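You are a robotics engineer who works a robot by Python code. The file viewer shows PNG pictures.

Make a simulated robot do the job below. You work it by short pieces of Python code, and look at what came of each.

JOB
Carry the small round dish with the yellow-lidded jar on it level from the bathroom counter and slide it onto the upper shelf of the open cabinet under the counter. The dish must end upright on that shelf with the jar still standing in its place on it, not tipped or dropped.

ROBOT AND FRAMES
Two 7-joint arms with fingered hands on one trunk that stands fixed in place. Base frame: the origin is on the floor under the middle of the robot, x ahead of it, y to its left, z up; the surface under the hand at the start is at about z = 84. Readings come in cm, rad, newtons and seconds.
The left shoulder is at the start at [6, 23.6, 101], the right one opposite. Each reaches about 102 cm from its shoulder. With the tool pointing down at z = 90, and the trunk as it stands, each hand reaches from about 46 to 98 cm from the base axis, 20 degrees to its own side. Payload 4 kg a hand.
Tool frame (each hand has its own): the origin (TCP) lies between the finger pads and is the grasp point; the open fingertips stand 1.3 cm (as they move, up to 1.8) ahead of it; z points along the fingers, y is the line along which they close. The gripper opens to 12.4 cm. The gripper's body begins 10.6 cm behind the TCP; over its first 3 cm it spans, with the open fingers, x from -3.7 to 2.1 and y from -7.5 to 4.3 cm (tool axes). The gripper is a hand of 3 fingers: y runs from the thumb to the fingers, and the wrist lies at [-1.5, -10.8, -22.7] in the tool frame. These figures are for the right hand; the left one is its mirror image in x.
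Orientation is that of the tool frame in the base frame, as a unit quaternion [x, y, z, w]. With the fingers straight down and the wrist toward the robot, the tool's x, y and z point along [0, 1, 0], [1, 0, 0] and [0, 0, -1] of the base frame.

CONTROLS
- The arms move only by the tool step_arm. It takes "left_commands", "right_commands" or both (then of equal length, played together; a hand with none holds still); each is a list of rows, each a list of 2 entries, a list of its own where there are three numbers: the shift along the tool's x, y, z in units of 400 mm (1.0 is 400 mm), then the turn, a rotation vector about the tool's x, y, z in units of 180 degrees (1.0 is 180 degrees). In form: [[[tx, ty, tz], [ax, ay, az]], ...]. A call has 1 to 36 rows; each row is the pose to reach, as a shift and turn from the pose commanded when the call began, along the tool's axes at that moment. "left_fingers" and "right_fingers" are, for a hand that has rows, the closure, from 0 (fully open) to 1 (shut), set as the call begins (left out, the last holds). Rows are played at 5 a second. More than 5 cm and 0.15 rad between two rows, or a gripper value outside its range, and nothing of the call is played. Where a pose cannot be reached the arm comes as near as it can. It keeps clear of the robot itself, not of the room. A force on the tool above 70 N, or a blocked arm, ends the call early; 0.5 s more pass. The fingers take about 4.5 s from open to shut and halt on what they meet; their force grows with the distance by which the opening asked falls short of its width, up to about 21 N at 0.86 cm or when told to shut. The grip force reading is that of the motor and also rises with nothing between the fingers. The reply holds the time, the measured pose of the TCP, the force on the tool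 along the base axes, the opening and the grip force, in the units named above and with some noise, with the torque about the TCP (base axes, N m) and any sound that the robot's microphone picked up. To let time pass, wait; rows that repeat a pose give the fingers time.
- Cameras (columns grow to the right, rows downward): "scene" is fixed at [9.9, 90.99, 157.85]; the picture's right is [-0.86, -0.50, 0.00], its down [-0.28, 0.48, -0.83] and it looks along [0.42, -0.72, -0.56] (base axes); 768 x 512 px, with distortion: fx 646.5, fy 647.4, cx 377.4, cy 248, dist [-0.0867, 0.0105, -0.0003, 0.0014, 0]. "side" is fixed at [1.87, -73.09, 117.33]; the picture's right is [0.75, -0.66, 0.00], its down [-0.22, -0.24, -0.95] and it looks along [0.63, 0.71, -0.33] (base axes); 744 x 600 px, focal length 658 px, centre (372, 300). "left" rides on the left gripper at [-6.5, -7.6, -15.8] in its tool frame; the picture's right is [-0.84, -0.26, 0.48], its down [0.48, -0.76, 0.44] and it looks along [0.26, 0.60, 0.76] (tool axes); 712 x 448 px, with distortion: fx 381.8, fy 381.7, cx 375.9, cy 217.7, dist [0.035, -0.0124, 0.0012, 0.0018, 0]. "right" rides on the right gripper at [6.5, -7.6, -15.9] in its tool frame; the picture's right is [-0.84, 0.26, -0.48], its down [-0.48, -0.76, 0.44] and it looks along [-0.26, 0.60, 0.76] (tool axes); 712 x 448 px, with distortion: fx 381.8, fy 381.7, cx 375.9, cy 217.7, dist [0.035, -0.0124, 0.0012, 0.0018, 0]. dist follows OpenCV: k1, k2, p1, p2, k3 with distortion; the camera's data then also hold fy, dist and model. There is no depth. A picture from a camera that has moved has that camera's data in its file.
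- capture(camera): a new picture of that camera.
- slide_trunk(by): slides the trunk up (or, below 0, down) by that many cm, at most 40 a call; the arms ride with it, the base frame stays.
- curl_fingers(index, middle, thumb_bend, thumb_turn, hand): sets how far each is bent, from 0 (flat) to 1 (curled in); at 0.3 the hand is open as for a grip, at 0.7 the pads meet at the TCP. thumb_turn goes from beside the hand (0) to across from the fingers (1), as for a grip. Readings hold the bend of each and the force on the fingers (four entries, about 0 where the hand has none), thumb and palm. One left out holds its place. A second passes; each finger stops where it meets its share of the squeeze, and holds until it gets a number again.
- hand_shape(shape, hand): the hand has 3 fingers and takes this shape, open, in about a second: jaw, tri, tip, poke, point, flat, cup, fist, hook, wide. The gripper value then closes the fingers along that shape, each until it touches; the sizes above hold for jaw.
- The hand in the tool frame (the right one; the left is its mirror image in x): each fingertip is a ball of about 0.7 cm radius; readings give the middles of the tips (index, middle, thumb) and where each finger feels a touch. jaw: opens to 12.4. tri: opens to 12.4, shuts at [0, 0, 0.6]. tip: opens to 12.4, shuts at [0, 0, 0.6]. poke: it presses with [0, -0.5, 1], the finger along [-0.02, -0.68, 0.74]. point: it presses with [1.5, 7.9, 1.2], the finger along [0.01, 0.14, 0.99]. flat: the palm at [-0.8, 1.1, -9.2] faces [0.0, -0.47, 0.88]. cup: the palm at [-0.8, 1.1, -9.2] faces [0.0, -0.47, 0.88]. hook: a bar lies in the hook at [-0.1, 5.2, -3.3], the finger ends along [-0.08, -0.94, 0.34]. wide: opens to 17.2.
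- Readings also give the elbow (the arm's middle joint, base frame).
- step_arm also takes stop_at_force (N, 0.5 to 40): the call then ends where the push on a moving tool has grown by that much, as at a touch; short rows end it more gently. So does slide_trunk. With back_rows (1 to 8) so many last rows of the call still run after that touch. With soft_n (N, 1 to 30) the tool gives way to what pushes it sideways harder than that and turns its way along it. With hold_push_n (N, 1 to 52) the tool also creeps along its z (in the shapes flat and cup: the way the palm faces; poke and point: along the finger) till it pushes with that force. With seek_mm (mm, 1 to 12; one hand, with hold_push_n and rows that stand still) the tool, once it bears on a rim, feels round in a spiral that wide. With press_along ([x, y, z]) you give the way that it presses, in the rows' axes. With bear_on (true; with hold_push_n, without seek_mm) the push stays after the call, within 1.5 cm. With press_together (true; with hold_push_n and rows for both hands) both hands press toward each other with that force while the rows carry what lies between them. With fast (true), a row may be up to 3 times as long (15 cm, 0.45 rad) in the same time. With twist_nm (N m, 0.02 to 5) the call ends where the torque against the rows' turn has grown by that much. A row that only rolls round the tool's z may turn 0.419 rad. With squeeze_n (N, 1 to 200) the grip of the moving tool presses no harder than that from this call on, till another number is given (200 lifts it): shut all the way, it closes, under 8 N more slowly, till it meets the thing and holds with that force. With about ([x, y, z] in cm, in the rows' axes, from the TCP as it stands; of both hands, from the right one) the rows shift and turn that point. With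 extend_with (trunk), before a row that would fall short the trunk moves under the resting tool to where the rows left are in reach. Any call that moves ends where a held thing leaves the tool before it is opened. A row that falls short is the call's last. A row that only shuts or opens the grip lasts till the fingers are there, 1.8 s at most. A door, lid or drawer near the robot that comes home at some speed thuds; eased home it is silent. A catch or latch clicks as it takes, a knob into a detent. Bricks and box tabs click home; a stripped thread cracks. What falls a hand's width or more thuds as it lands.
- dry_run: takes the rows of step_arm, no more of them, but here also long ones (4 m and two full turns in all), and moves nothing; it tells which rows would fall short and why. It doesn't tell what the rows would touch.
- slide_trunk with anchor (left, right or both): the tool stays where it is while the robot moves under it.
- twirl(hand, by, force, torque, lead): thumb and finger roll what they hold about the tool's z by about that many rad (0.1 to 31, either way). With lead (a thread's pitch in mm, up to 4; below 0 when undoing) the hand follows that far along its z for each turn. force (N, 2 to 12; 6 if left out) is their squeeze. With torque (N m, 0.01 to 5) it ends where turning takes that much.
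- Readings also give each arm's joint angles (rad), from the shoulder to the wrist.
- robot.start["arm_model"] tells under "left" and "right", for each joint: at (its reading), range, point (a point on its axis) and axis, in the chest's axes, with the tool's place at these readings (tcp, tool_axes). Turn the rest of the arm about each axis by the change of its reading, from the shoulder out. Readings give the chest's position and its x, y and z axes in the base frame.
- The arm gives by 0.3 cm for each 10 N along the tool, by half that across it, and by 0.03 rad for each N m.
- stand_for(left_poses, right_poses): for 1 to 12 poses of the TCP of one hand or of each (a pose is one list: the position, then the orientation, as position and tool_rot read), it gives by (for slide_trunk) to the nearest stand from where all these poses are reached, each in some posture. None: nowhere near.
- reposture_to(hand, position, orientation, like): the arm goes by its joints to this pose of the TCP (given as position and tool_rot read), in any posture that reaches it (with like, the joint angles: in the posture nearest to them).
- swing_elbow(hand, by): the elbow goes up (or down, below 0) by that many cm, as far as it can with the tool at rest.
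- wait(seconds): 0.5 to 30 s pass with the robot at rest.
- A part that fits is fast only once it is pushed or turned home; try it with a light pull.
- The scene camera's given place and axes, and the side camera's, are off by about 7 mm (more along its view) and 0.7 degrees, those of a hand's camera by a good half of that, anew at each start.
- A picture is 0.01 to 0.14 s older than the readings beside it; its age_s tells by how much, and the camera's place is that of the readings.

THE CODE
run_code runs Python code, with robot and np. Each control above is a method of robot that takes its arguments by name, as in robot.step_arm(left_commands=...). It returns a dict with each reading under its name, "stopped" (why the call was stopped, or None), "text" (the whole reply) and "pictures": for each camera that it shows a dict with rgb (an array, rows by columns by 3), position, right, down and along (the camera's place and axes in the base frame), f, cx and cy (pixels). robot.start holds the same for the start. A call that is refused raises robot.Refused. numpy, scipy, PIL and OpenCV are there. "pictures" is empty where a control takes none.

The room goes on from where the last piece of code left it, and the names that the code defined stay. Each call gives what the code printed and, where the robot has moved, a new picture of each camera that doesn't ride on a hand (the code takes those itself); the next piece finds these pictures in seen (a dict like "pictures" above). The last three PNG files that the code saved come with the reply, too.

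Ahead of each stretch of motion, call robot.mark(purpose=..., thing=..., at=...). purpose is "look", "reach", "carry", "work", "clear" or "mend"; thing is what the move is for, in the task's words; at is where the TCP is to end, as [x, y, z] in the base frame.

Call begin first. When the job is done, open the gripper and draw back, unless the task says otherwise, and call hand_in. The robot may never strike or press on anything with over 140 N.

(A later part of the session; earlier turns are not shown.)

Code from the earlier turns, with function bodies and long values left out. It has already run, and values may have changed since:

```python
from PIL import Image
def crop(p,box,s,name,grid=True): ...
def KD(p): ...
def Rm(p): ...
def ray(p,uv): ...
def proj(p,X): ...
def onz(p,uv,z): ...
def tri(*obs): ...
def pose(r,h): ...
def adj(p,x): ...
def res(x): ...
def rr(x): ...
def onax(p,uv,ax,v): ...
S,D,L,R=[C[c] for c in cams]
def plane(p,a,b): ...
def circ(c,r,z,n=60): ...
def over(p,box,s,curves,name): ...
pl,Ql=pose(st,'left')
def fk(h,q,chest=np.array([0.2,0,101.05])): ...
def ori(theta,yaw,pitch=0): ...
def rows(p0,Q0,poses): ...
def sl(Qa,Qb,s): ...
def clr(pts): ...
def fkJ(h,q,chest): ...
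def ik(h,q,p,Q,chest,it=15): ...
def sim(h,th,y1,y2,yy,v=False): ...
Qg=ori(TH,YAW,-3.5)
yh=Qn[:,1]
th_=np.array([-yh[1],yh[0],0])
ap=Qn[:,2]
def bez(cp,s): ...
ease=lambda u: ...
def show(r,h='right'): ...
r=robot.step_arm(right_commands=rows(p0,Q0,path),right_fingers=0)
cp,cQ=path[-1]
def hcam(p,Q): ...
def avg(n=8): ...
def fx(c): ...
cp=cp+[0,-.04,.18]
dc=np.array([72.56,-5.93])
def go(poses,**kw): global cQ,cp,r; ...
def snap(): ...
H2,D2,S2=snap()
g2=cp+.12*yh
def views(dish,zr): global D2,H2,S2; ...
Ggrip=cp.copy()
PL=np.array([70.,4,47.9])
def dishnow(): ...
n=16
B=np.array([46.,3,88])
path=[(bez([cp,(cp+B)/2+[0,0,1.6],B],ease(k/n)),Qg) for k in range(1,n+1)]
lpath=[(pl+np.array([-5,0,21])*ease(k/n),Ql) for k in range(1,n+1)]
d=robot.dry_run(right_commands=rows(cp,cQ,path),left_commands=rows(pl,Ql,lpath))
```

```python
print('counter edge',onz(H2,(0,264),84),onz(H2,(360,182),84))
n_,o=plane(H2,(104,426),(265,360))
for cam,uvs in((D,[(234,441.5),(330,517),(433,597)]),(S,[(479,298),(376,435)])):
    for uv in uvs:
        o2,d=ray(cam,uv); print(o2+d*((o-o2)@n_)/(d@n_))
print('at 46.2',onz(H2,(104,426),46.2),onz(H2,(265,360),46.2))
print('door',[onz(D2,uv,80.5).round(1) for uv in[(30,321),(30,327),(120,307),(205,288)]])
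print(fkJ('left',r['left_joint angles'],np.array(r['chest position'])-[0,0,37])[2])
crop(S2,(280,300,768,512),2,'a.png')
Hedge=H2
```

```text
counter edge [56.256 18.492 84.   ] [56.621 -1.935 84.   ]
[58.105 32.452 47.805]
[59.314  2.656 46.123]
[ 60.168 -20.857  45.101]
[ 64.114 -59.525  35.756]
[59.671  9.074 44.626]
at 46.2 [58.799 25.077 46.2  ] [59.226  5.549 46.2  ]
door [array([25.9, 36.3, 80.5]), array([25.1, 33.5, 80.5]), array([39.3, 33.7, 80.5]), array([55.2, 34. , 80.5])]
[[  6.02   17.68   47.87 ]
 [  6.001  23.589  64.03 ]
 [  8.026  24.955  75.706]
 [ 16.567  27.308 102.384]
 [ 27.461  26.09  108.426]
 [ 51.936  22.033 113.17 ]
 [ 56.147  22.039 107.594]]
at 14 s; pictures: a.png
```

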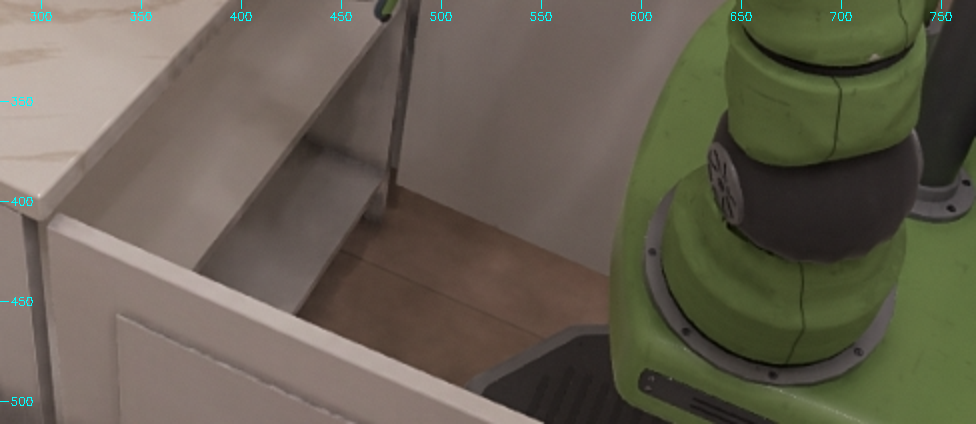

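```python
cz0=r['chest position'][2]
r=robot.slide_trunk(by=-37);show(r);print(r['left_position'],r['left_ft_force'])
cp=cp+[0,0,r['chest position'][2]-cz0];print(cp)
views(*dishnow())
Image.open('a.png').save('a.png')
Image.fromarray(H2['rgb']).save('h.png')
```

```text
stopped None t 18.9
  right_position [45.73, 3.16, 50.98]
  right_tool_rot [0.89, 0.421, 0.17, -0.047]
  right_ft_force [-0.4, 1.0, -3.7]
  right_ft_torque [0.0, 0.01, 0.01]
  right_opening 10.4
  right_gripper_force 16.2
  right_shape jaw
  right_bend [0.37, 0.37, 0.37, 0.99]
  right_finger forces [9.5, 5.5, 0.1, 0.1, 14.7, 0.0]
  right_fingertips [[0.8, 5.76, 0.61], [-0.96, 5.77, 0.44], [0.02, -5.75, 0.51]]
  right_touch [[0.76, 5.46, 0.16], [-0.87, 5.36, 0.57], [-0.02, -5.02, -0.58]]
  right_joint angles [-1.112, 0.559, -0.291, 2.335, -1.445, 0.775, 2.875]
  right_elbow [17.76, -14.41, 101.24]
  trunk travel left (down, up) [-0.3, 58.7]
  chest position [0.14, 0.1, 64.02]
[62.92, 20.53, 90.37] [0.2, -0.1, -0.3]
[46.    3.   51.02]
tips [[51.036  0.028 51.073]
 [49.963 -1.307 50.632]
 [41.75   6.819 50.197]]
at 19 s; pictures: scene, side, c.png, a.png, h.png
```

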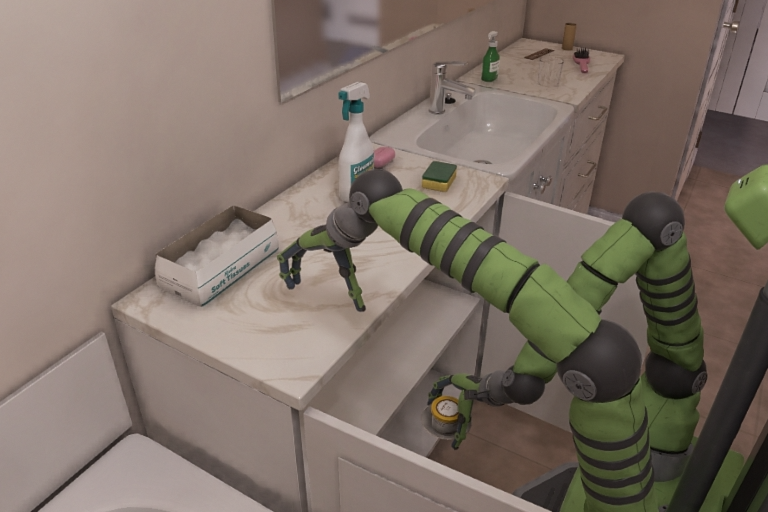

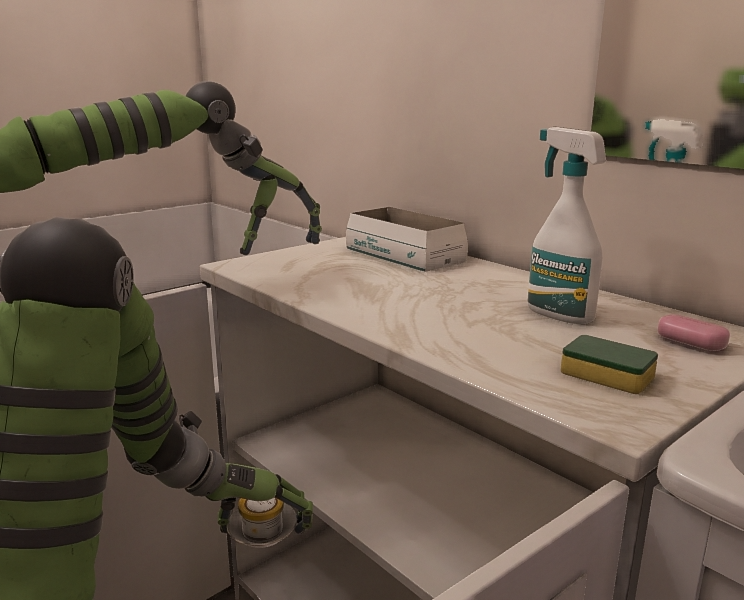

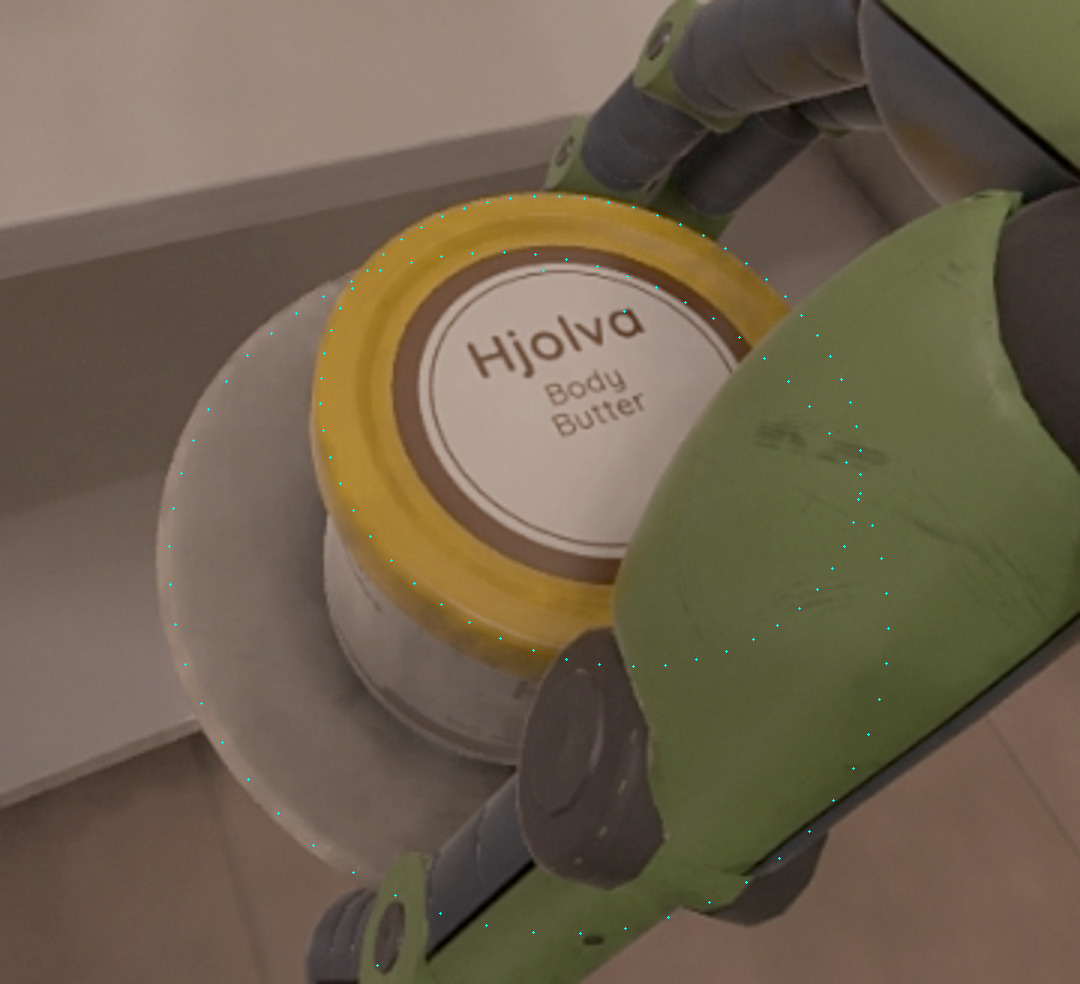

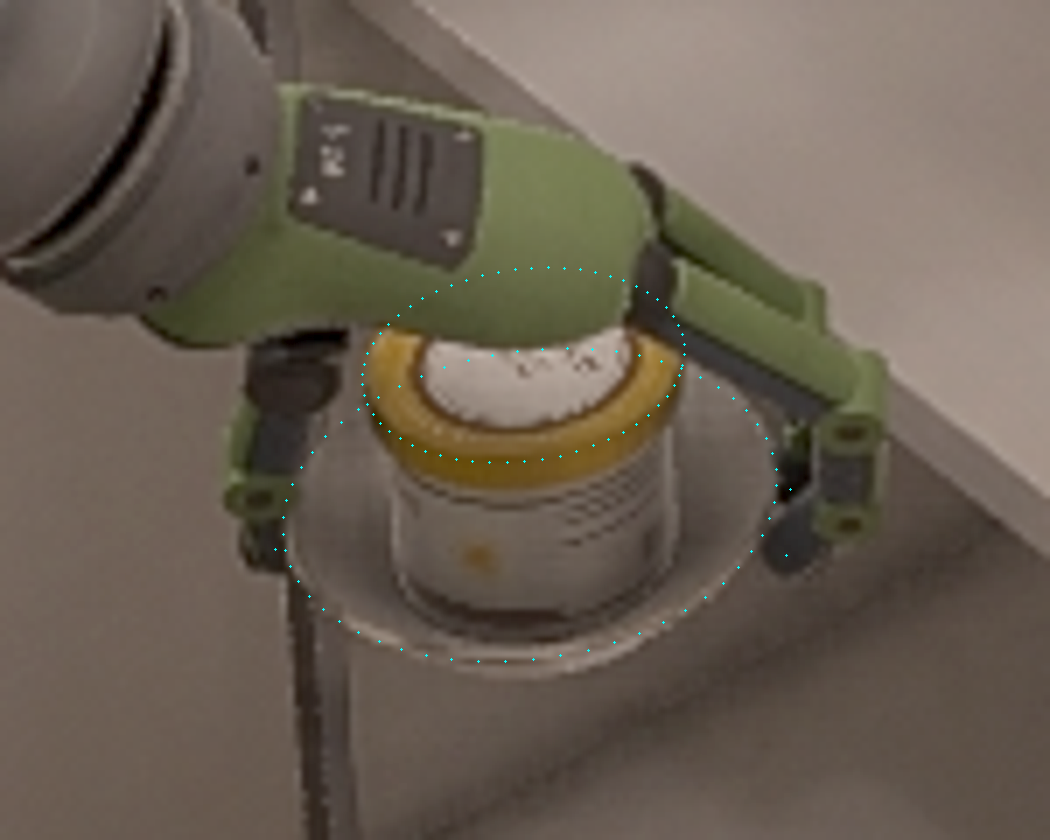

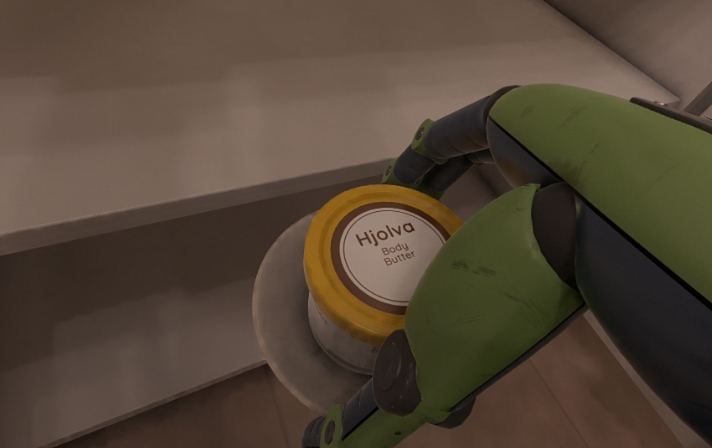

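```python
for uv in[(0,235),(200,195),(390,158.5)]:
    o2,d=ray(H2,uv); a=o2+d*((o-o2)@n_)/(d@n_)
    n2,o3=plane(D,(234,441.5),(433,597)); b=o2+d*((o3-o2)@n2)/(d@n2)
    print(a,b)
print(tri((H2,(679,98)),(S,(479,298))))
cp=np.array([45.88,3.1,51.0])
ch=np.array(r['chest position']);q0=np.array(r['right_joint angles'])
print(fkJ('right',q0,ch)[0])
def trace(path,q):
    for p,Q in path:
        q,e=ik('right',q,p,Q,ch);pt=fkJ('right',q,ch)[2]
        print(p.round(1),q.round(2),pt[3].round(0),pt[5].round(1),round(clr(pt),1))
    return q
n=14
E=np.array([69.5,3,49.0])
path=[(bez([cp,[58,3,50.3],E],ease(k/n)),Qg) for k in range(1,n+1)]
q=trace(path+[(E-[0,0,1.2],Qg),(E-9*th_,Qg)],q0)
print(robot.dry_run(right_commands=rows(cp,cQ,path))['text'])
```

```text
[58.855 19.108 46.424] [61.733 20.631 43.259]
[59.133  8.853 46.262] [60.467  8.838 44.804]
[59.65  -6.262 45.698] [60.195 -6.684 45.104]
(array([ 59.067, -45.524,  47.079]), [0.03, 0.03])
[45.679  3.25  51.181]
[46.2  3.1 51. ] [-1.1   0.57 -0.3   2.33 -1.45  0.77  2.87] [ 18. -14. 101.] [31.1  3.8 71.1] 22.6
[47.1  3.1 50.9] [-1.09  0.57 -0.3   2.31 -1.46  0.76  2.86] [ 18. -14. 101.] [32.   3.8 71. ] 21.7
[48.5  3.1 50.8] [-1.07  0.59 -0.31  2.28 -1.47  0.74  2.84] [ 19. -14. 101.] [33.4  3.7 70.9] 20.5
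[50.4  3.1 50.7] [-1.04  0.61 -0.32  2.24 -1.48  0.72  2.82] [ 20. -14. 100.] [35.3  3.7 70.8] 18.8
[52.7  3.1 50.6] [-1.01  0.63 -0.33  2.19 -1.48  0.7   2.78] [ 21. -13. 100.] [37.6  3.7 70.6] 16.8
[55.2  3.  50.4] [-0.97  0.66 -0.34  2.13 -1.48  0.68  2.74] [ 22. -13.  99.] [40.1  3.7 70.5] 14.7
[57.8  3.  50.2] [-0.93  0.7  -0.35  2.07 -1.47  0.66  2.69] [ 24. -12.  98.] [42.8  3.7 70.2] 12.5
[60.5  3.  49.9] [-0.89  0.73 -0.35  2.   -1.46  0.64  2.64] [ 25. -12.  97.] [45.4  3.7 70. ] 10.5
[62.9  3.  49.7] [-0.86  0.76 -0.35  1.93 -1.44  0.62  2.59] [ 27. -12.  96.] [47.9  3.7 69.8] 8.7
[65.1  3.  49.5] [-0.82  0.79 -0.35  1.87 -1.42  0.61  2.54] [ 28. -12.  95.] [50.   3.6 69.5] 7.2
[67.   3.  49.3] [-0.79  0.82 -0.34  1.81 -1.39  0.6   2.5 ] [ 29. -12.  95.] [51.9  3.7 69.4] 6.0
[68.4  3.  49.1] [-0.77  0.84 -0.33  1.77 -1.37  0.6   2.46] [ 30. -12.  94.] [53.3  3.7 69.2] 5.1
[69.2  3.  49. ] [-0.76  0.85 -0.33  1.74 -1.36  0.6   2.44] [ 30. -12.  93.] [54.1  3.7 69.1] 4.6
[69.5  3.  49. ] [-0.75  0.85 -0.33  1.74 -1.36  0.6   2.43] [ 30. -12.  93.] [54.4  3.7 69.1] 4.4
[69.5  3.  47.8] [-0.75  0.87 -0.34  1.74 -1.38  0.58  2.47] [ 31. -11.  93.] [54.4  3.7 67.9] 5.0
[63.7 -3.9 49. ] [-0.82  0.71 -0.46  2.02 -1.6   0.51  2.68] [ 27. -14.  97.] [48.6 -3.2 69.1] 8.4
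every row is in reach
right fingertips at the last pose, as now bent (base frame): [[74.6, -0.1, 49.0], [73.5, -1.3, 48.5], [65.3, 6.7, 48.1]]
at 19 s; pictures: scene, side
```

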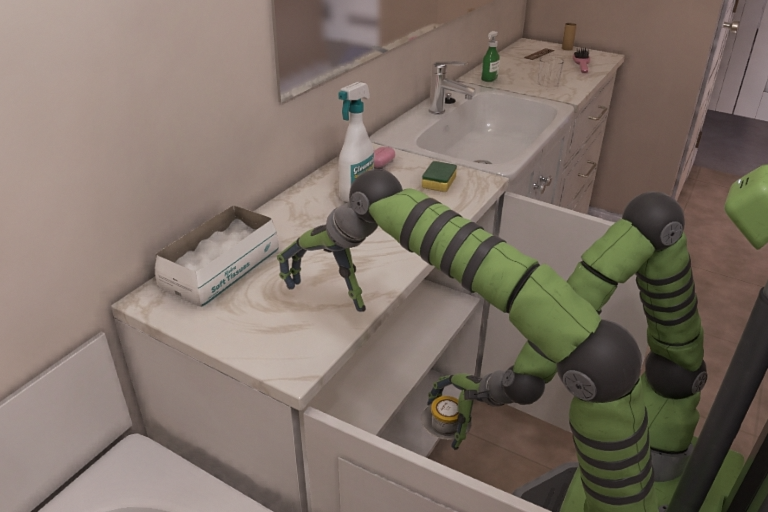

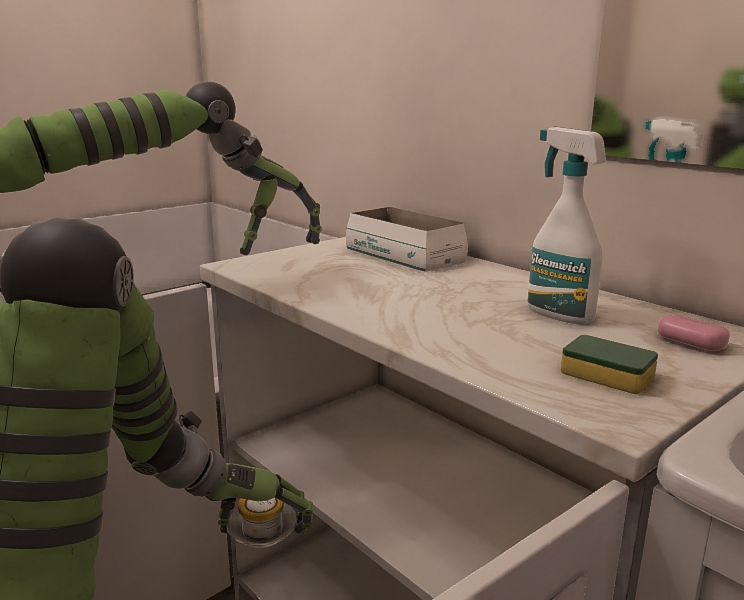

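```python
E=np.array([70.3,3,49.1])
robot.mark(purpose='carry',thing='small round dish with the yellow-lidded jar',at=[70.3,3.0,47.9])
n=15
path=[(bez([cp,[58,3,50.3],E],ease(k/n)),Qg) for k in range(1,n+1)]
go(path)
print('clr',clr(fkJ('right',r['right_joint angles'],np.array(r['chest position']))[2]))
views(*dishnow())
Image.open('a.png').save('a.png')
Image.fromarray(H2['rgb']).save('h.png')
```

```text
stopped None t 22.4
  right_position [70.34, 3.08, 49.11]
  right_tool_rot [0.889, 0.421, 0.172, -0.047]
  right_ft_force [-0.1, -0.2, -2.7]
  right_ft_torque [0.0, -0.02, 0.0]
  right_opening 10.4
  right_gripper_force 16.0
  right_shape jaw
  right_bend [0.37, 0.37, 0.37, 0.99]
  right_finger forces [9.5, 5.6, 0.0, 0.1, 14.7, 0.0]
  right_fingertips [[0.8, 5.76, 0.61], [-0.96, 5.77, 0.44], [0.02, -5.75, 0.51]]
  right_touch [[0.65, 5.44, 0.2], [-0.85, 5.36, 0.48], [0.04, -5.16, -0.61]]
  right_joint angles [-0.74, 0.855, -0.319, 1.714, -1.353, 0.602, 2.416]
  right_elbow [30.67, -11.94, 93.21]
  trunk travel left (down, up) [-0.3, 58.7]
  chest position [0.18, 0.1, 64.02]
cmd [70.3  3.  49.1]
clr 3.8605037399178226
tips [[75.336  0.028 49.153]
 [74.263 -1.307 48.712]
 [66.05   6.819 48.277]]
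at 22 s; pictures: scene, side, c.png, a.png, h.png
```

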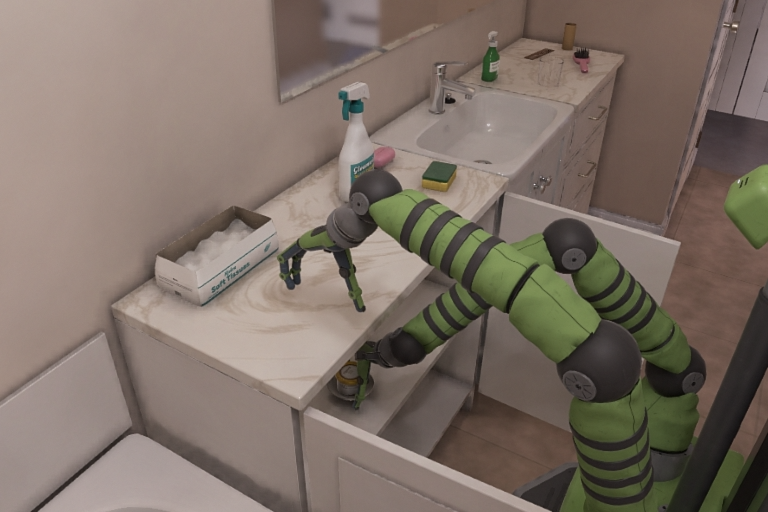

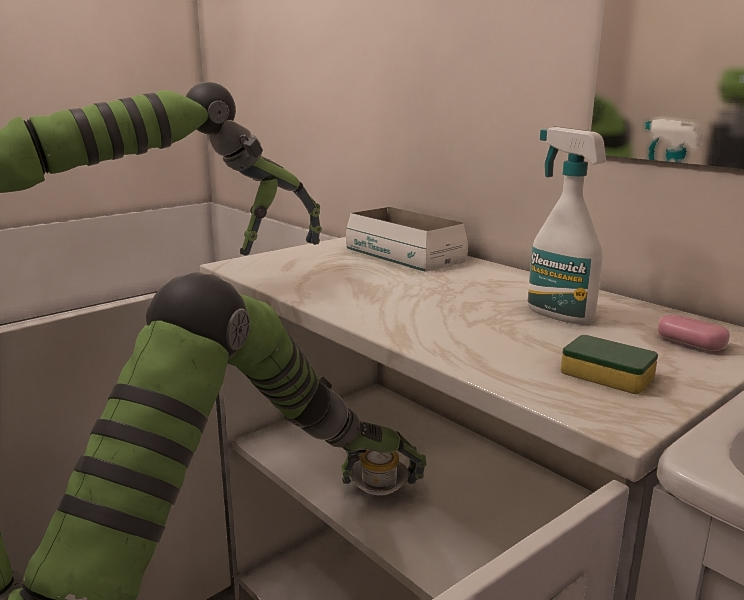

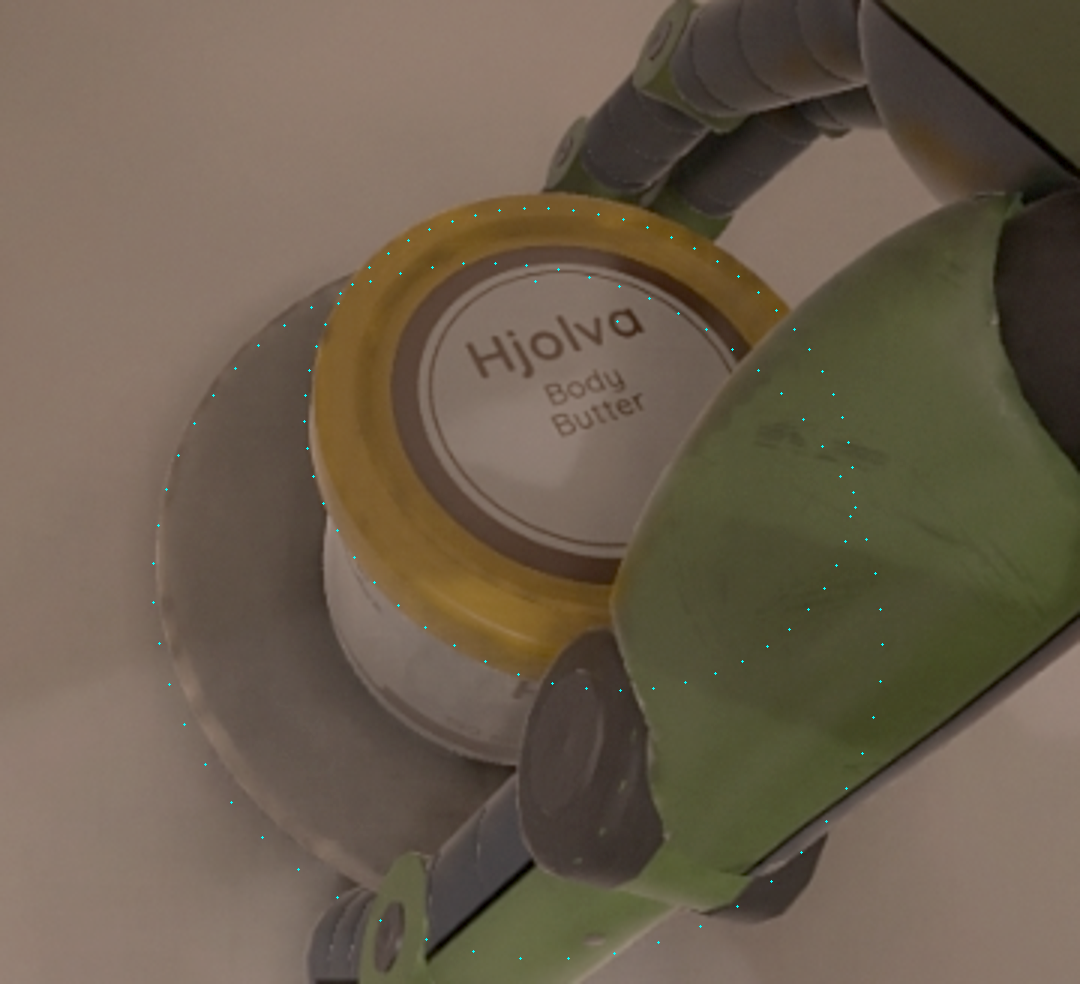

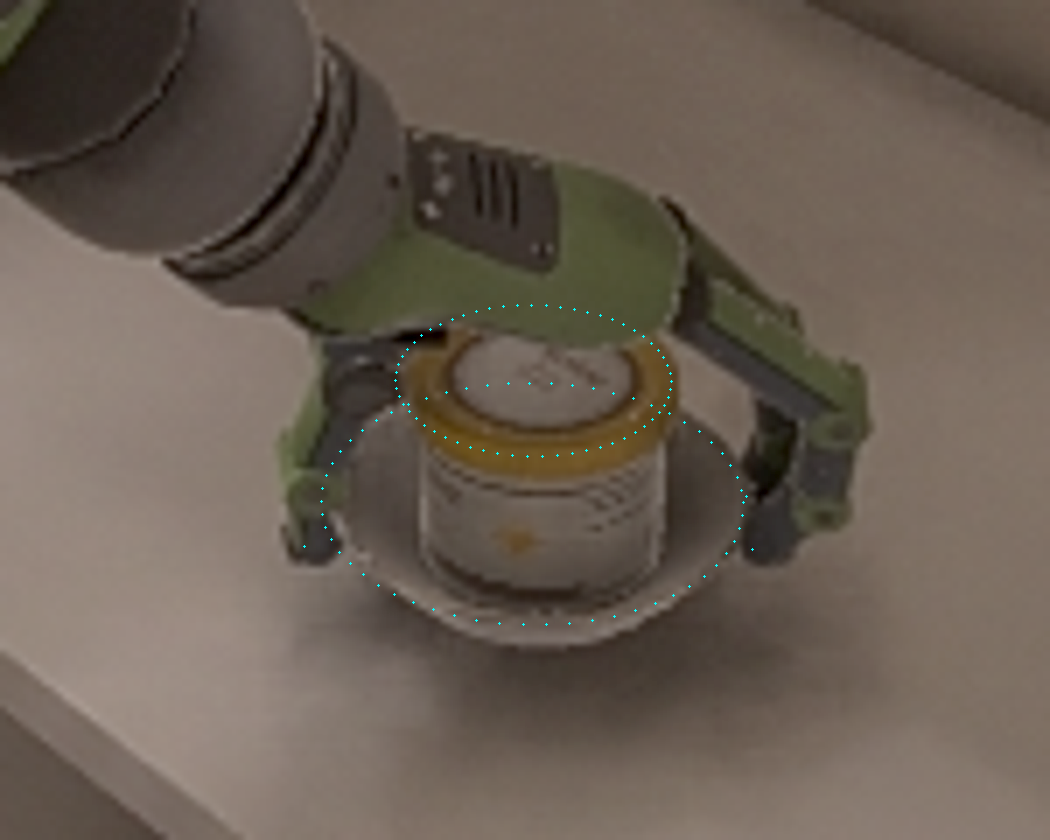

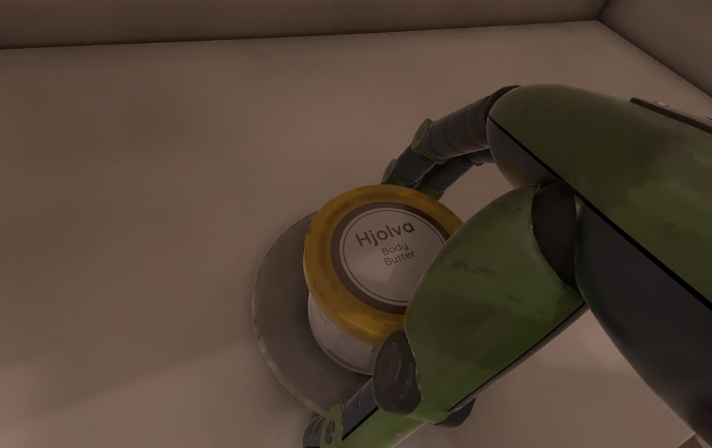

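```python
go([(E-[0,0,.11*k],Qg) for k in range(1,24)],stop_at_force=2.0)
views(*dishnow())
```

```text
stopped stopped in row 16 (right hand): the force on the tool changed by as much as was asked; the commanded pose now lies on the row's line, as far along as the tool got t 26.0
  right_position [70.25, 2.83, 47.62]
  right_tool_rot [0.89, 0.421, 0.171, -0.047]
  right_ft_force [0.6, -0.3, -1.8]
  right_ft_torque [0.0, -0.01, 0.0]
  right_opening 10.37
  right_gripper_force 15.6
  right_shape jaw
  right_bend [0.37, 0.37, 0.37, 0.99]
  right_finger forces [10.0, 5.6, 0.1, 0.0, 14.9, 0.0]
  right_fingertips [[0.82, 5.81, 0.58], [-0.96, 5.77, 0.44], [0.02, -5.75, 0.51]]
  right_touch [[0.64, 5.49, 0.26], [-0.85, 5.45, 0.52], [-0.07, -5.27, -0.55]]
  right_joint angles [-0.744, 0.878, -0.333, 1.723, -1.384, 0.583, 2.461]
  right_elbow [30.95, -11.25, 92.69]
  trunk travel left (down, up) [-0.4, 58.6]
  chest position [0.18, 0.1, 64.02]
clock: 26.0
left_position: [62.88, 20.55, 90.33]
left_tool_rot: [0.707, 0.707, 0.0, 0.0]
left_ft_force: [0.1, 0.1, -0.8]
left_ft_torque: [-0.02, 0.0, 0.01]
left_opening: 12.36
left_gripper_force: 0.0
left_shape: jaw
left_bend: [0.3, 0.3, 0.3, 0.98]
left_finger forces: [0.0, 0.0, 0.0, 0.0, 0.1, 0.1]
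left_fingertips: [[-0.85, 6.88, 0.54], [0.83, 6.91, 0.52], [0.06, -6.98, 0.25]]
left_joint angles: [-0.951, 0.293, -0.785, 1.239, -0.248, 1.119, 0.173]
left_elbow: [16.7, 26.95, 102.57]
right_position: [70.25, 2.83, 47.62]
right_tool_rot: [0.89, 0.421, 0.171, -0.047]
right_ft_force: [0.6, -0.3, -1.8]
right_ft_torque: [0.0, -0.01, 0.0]
right_opening: 10.37
right_gripper_force: 15.6
right_shape: jaw
right_bend: [0.37, 0.37, 0.37, 0.99]
right_finger forces: [10.0, 5.6, 0.1, 0.0, 14.9, 0.0]
right_fingertips: [[0.82, 5.81, 0.58], [-0.96, 5.77, 0.44], [0.02, -5.75, 0.51]]
right_touch: [[0.64, 5.49, 0.26], [-0.85, 5.45, 0.52], [-0.07, -5.27, -0.55]]
right_joint angles: [-0.744, 0.878, -0.333, 1.723, -1.384, 0.583, 2.461]
right_elbow: [30.95, -11.25, 92.69]
right joints allow a turn about the tool's z of: [2.269, -6.283]
trunk travel left (down, up): [-0.4, 58.6]
chest position: [0.18, 0.1, 64.02]
chest axes: [[1.0, 0.0, -0.0022], [0.0, 1.0, -0.0006], [0.0022, 0.0006, 1.0]]
stopped in row 16 (right hand): the force on the tool changed by as much as was asked; the commanded pose now lies on the row's line, as far along as the tool got
cmd [70.25  2.83 47.62]
tips [[75.329 -0.164 47.708]
 [74.216 -1.474 47.226]
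 [65.999  6.649 46.802]]
at 26 s; pictures: scene, side, a.png, b.png, c.png
```

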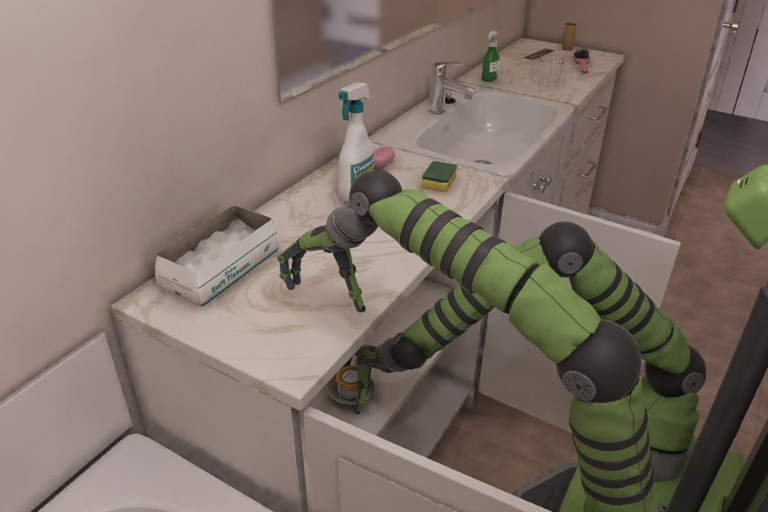

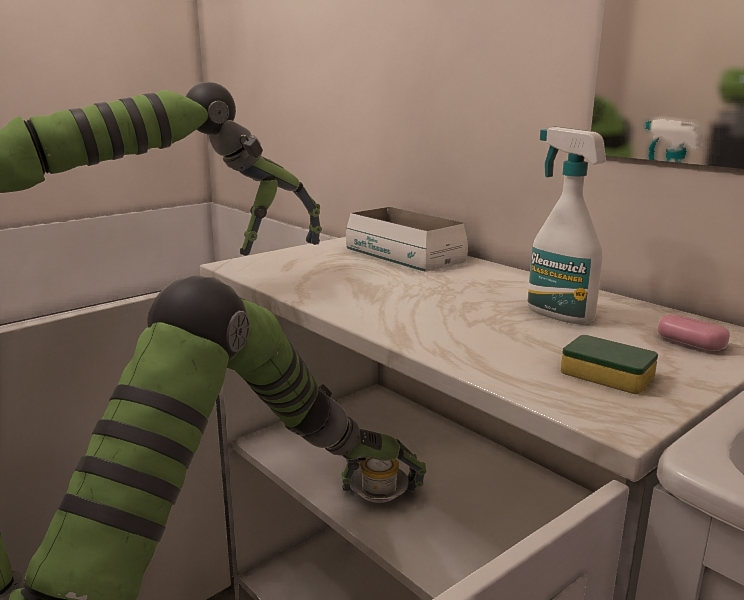

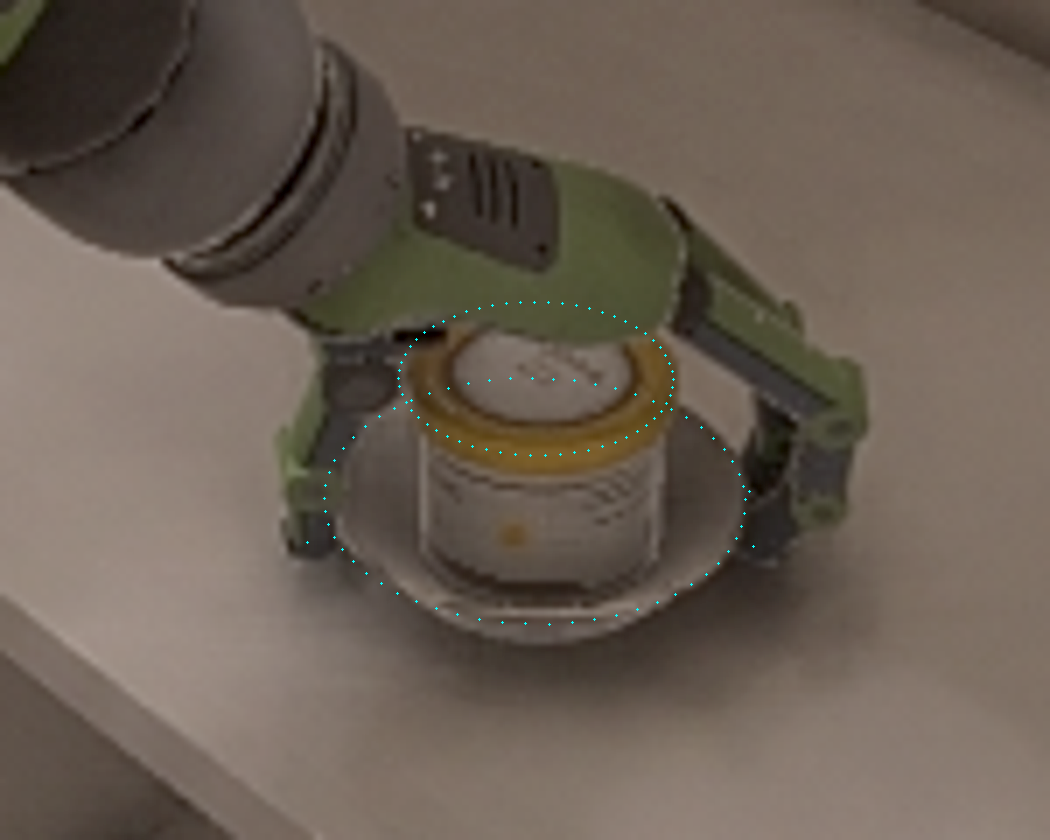

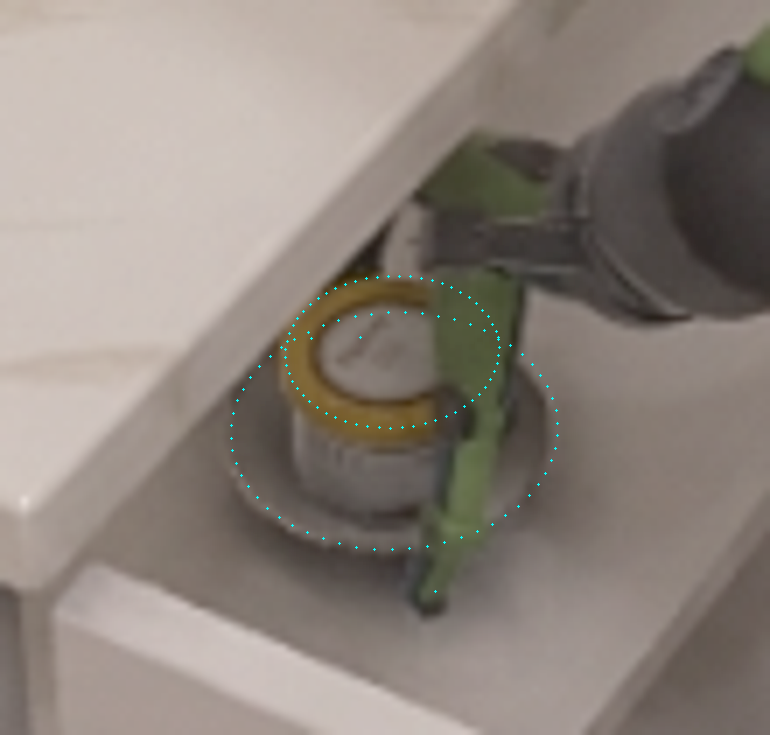

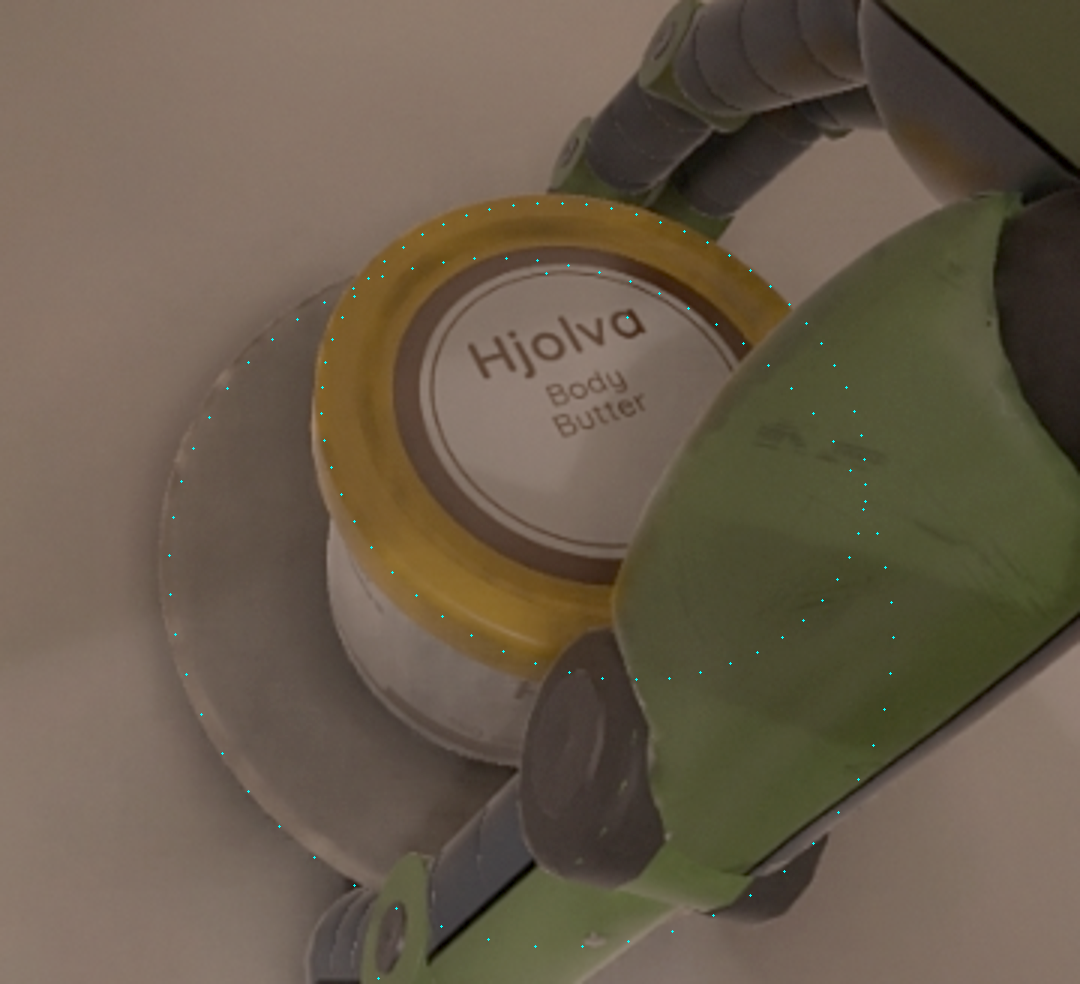

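```python
cp=np.array([70.3,3,47.6]);cQ=Qg
dishF,zrF=dishnow()
END=np.array([47.5,-3,52.5])
robot.mark(purpose='clear',thing='small round dish',at=[float(x) for x in END])
go([(cp-[0,0,.05],Qg)]*2,right_fingers=0)
views(dishF,zrF)
n=15
path=[(bez([cp,cp-5*ap,cp+[0,0,4]-10*th_,END],ease(k/n)),Qg) for k in range(1,n+1)]
segs=[((0,-6.92,.15),(0,-6,-2.4),.8),((0,-6,-2.4),(0,-4.6,-6.3),1.1),((.8,6.9,.45),(1.05,7.2,-1.75),.72),((-.88,6.93,.5),(-1.35,7.6,-1.7),.72),((1.05,7.2,-1.75),(1.15,6.7,-4.8),.8)]
def gap(p,Q):
    g1=g2=99
    for a,b,rad in segs:
        X=p+np.linspace(a,b,8)@Q.T;rr_=np.linalg.norm(X[:,:2]-dishF,axis=1)
        g1=min(g1,(np.hypot(np.maximum(rr_-5.4,0),X[:,2]-zrF+.1)-rad).min())
        g2=min(g2,(np.hypot(np.maximum(rr_-3.5,0),np.maximum(X[:,2]-zrF-3.6,0))-rad).min())
    return round(g1,2),round(g2,2)
print([gap(*x) for x in path])
trace(path[:6],np.array(r['right_joint angles']))
print(robot.dry_run(right_commands=rows(cp,cQ,path))['text'])
```

```text
stopped None t 27.8
  right_position [70.25, 2.9, 47.51]
  right_tool_rot [0.889, 0.421, 0.172, -0.047]
  right_ft_force [0.3, 0.3, -0.2]
  right_ft_torque [-0.01, 0.0, -0.01]
  right_opening 11.68
  right_gripper_force 0.1
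  right_shape jaw
  right_bend [0.3, 0.3, 0.09, 0.98]
  right_finger forces [0.0, 0.0, 0.0, 0.0, 0.0, 0.1]
  right_fingertips [[0.77, 6.95, 0.54], [-0.93, 6.83, 0.44], [0.01, -6.97, 0.16]]
  right_joint angles [-0.744, 0.881, -0.335, 1.721, -1.386, 0.583, 2.464]
  right_elbow [31.22, -11.1, 92.59]
  trunk travel left (down, up) [-0.4, 58.6]
  chest position [0.17, 0.1, 64.03]
cmd [70.3   3.   47.55]
tips [[76.209 -0.773 47.731]
 [75.092 -1.965 47.237]
 [65.019  7.515 46.978]]
[(np.float64(0.43), np.float64(1.07)), (np.float64(0.55), np.float64(1.21)), (np.float64(0.76), np.float64(1.46)), (np.float64(1.04), np.float64(1.85)), (np.float64(1.59), np.float64(2.43)), (np.float64(2.29), np.float64(2.54)), (np.float64(2.91), np.float64(2.95)), (np.float64(3.69), np.float64(3.85)), (np.float64(4.85), np.float64(5.31)), (np.float64(6.48), np.float64(7.23)), (np.float64(8.46), np.float64(9.42)), (np.float64(10.5), np.float64(11.6)), (np.float64(12.27), np.float64(13.45)), (np.float64(13.47), np.float64(14.69)), (np.float64(13.9), np.float64(15.13))]
[70.3  3.  47.7] [-0.74  0.88 -0.33  1.71 -1.38  0.58  2.45] [ 31. -11.  92.] [55.2  3.6 67.8] 4.6
[70.1  2.8 48.1] [-0.74  0.87 -0.33  1.72 -1.37  0.59  2.44] [ 31. -11.  93.] [55.   3.5 68.2] 4.4
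[69.9  2.5 48.8] [-0.74  0.85 -0.33  1.73 -1.37  0.59  2.43] [ 31. -12.  93.] [54.8  3.2 68.8] 4.3
[69.4  2.  49.5] [-0.75  0.83 -0.33  1.76 -1.37  0.59  2.43] [ 30. -12.  94.] [54.3  2.7 69.6] 4.3
[68.6  1.3 50.2] [-0.75  0.8  -0.34  1.79 -1.38  0.59  2.44] [ 29. -13.  95.] [53.5  2.  70.2] 4.4
[67.4  0.4 50.8] [-0.77  0.76 -0.35  1.84 -1.4   0.59  2.46] [ 28. -14.  96.] [52.3  1.1 70.8] 4.9
every row is in reach
right fingertips at the last pose, as now bent (base frame): [[53.4, -6.8, 52.7], [52.4, -8.0, 52.1], [42.3, 1.4, 51.9]]
at 28 s; pictures: scene, side, a.png, b.png, c.png
```

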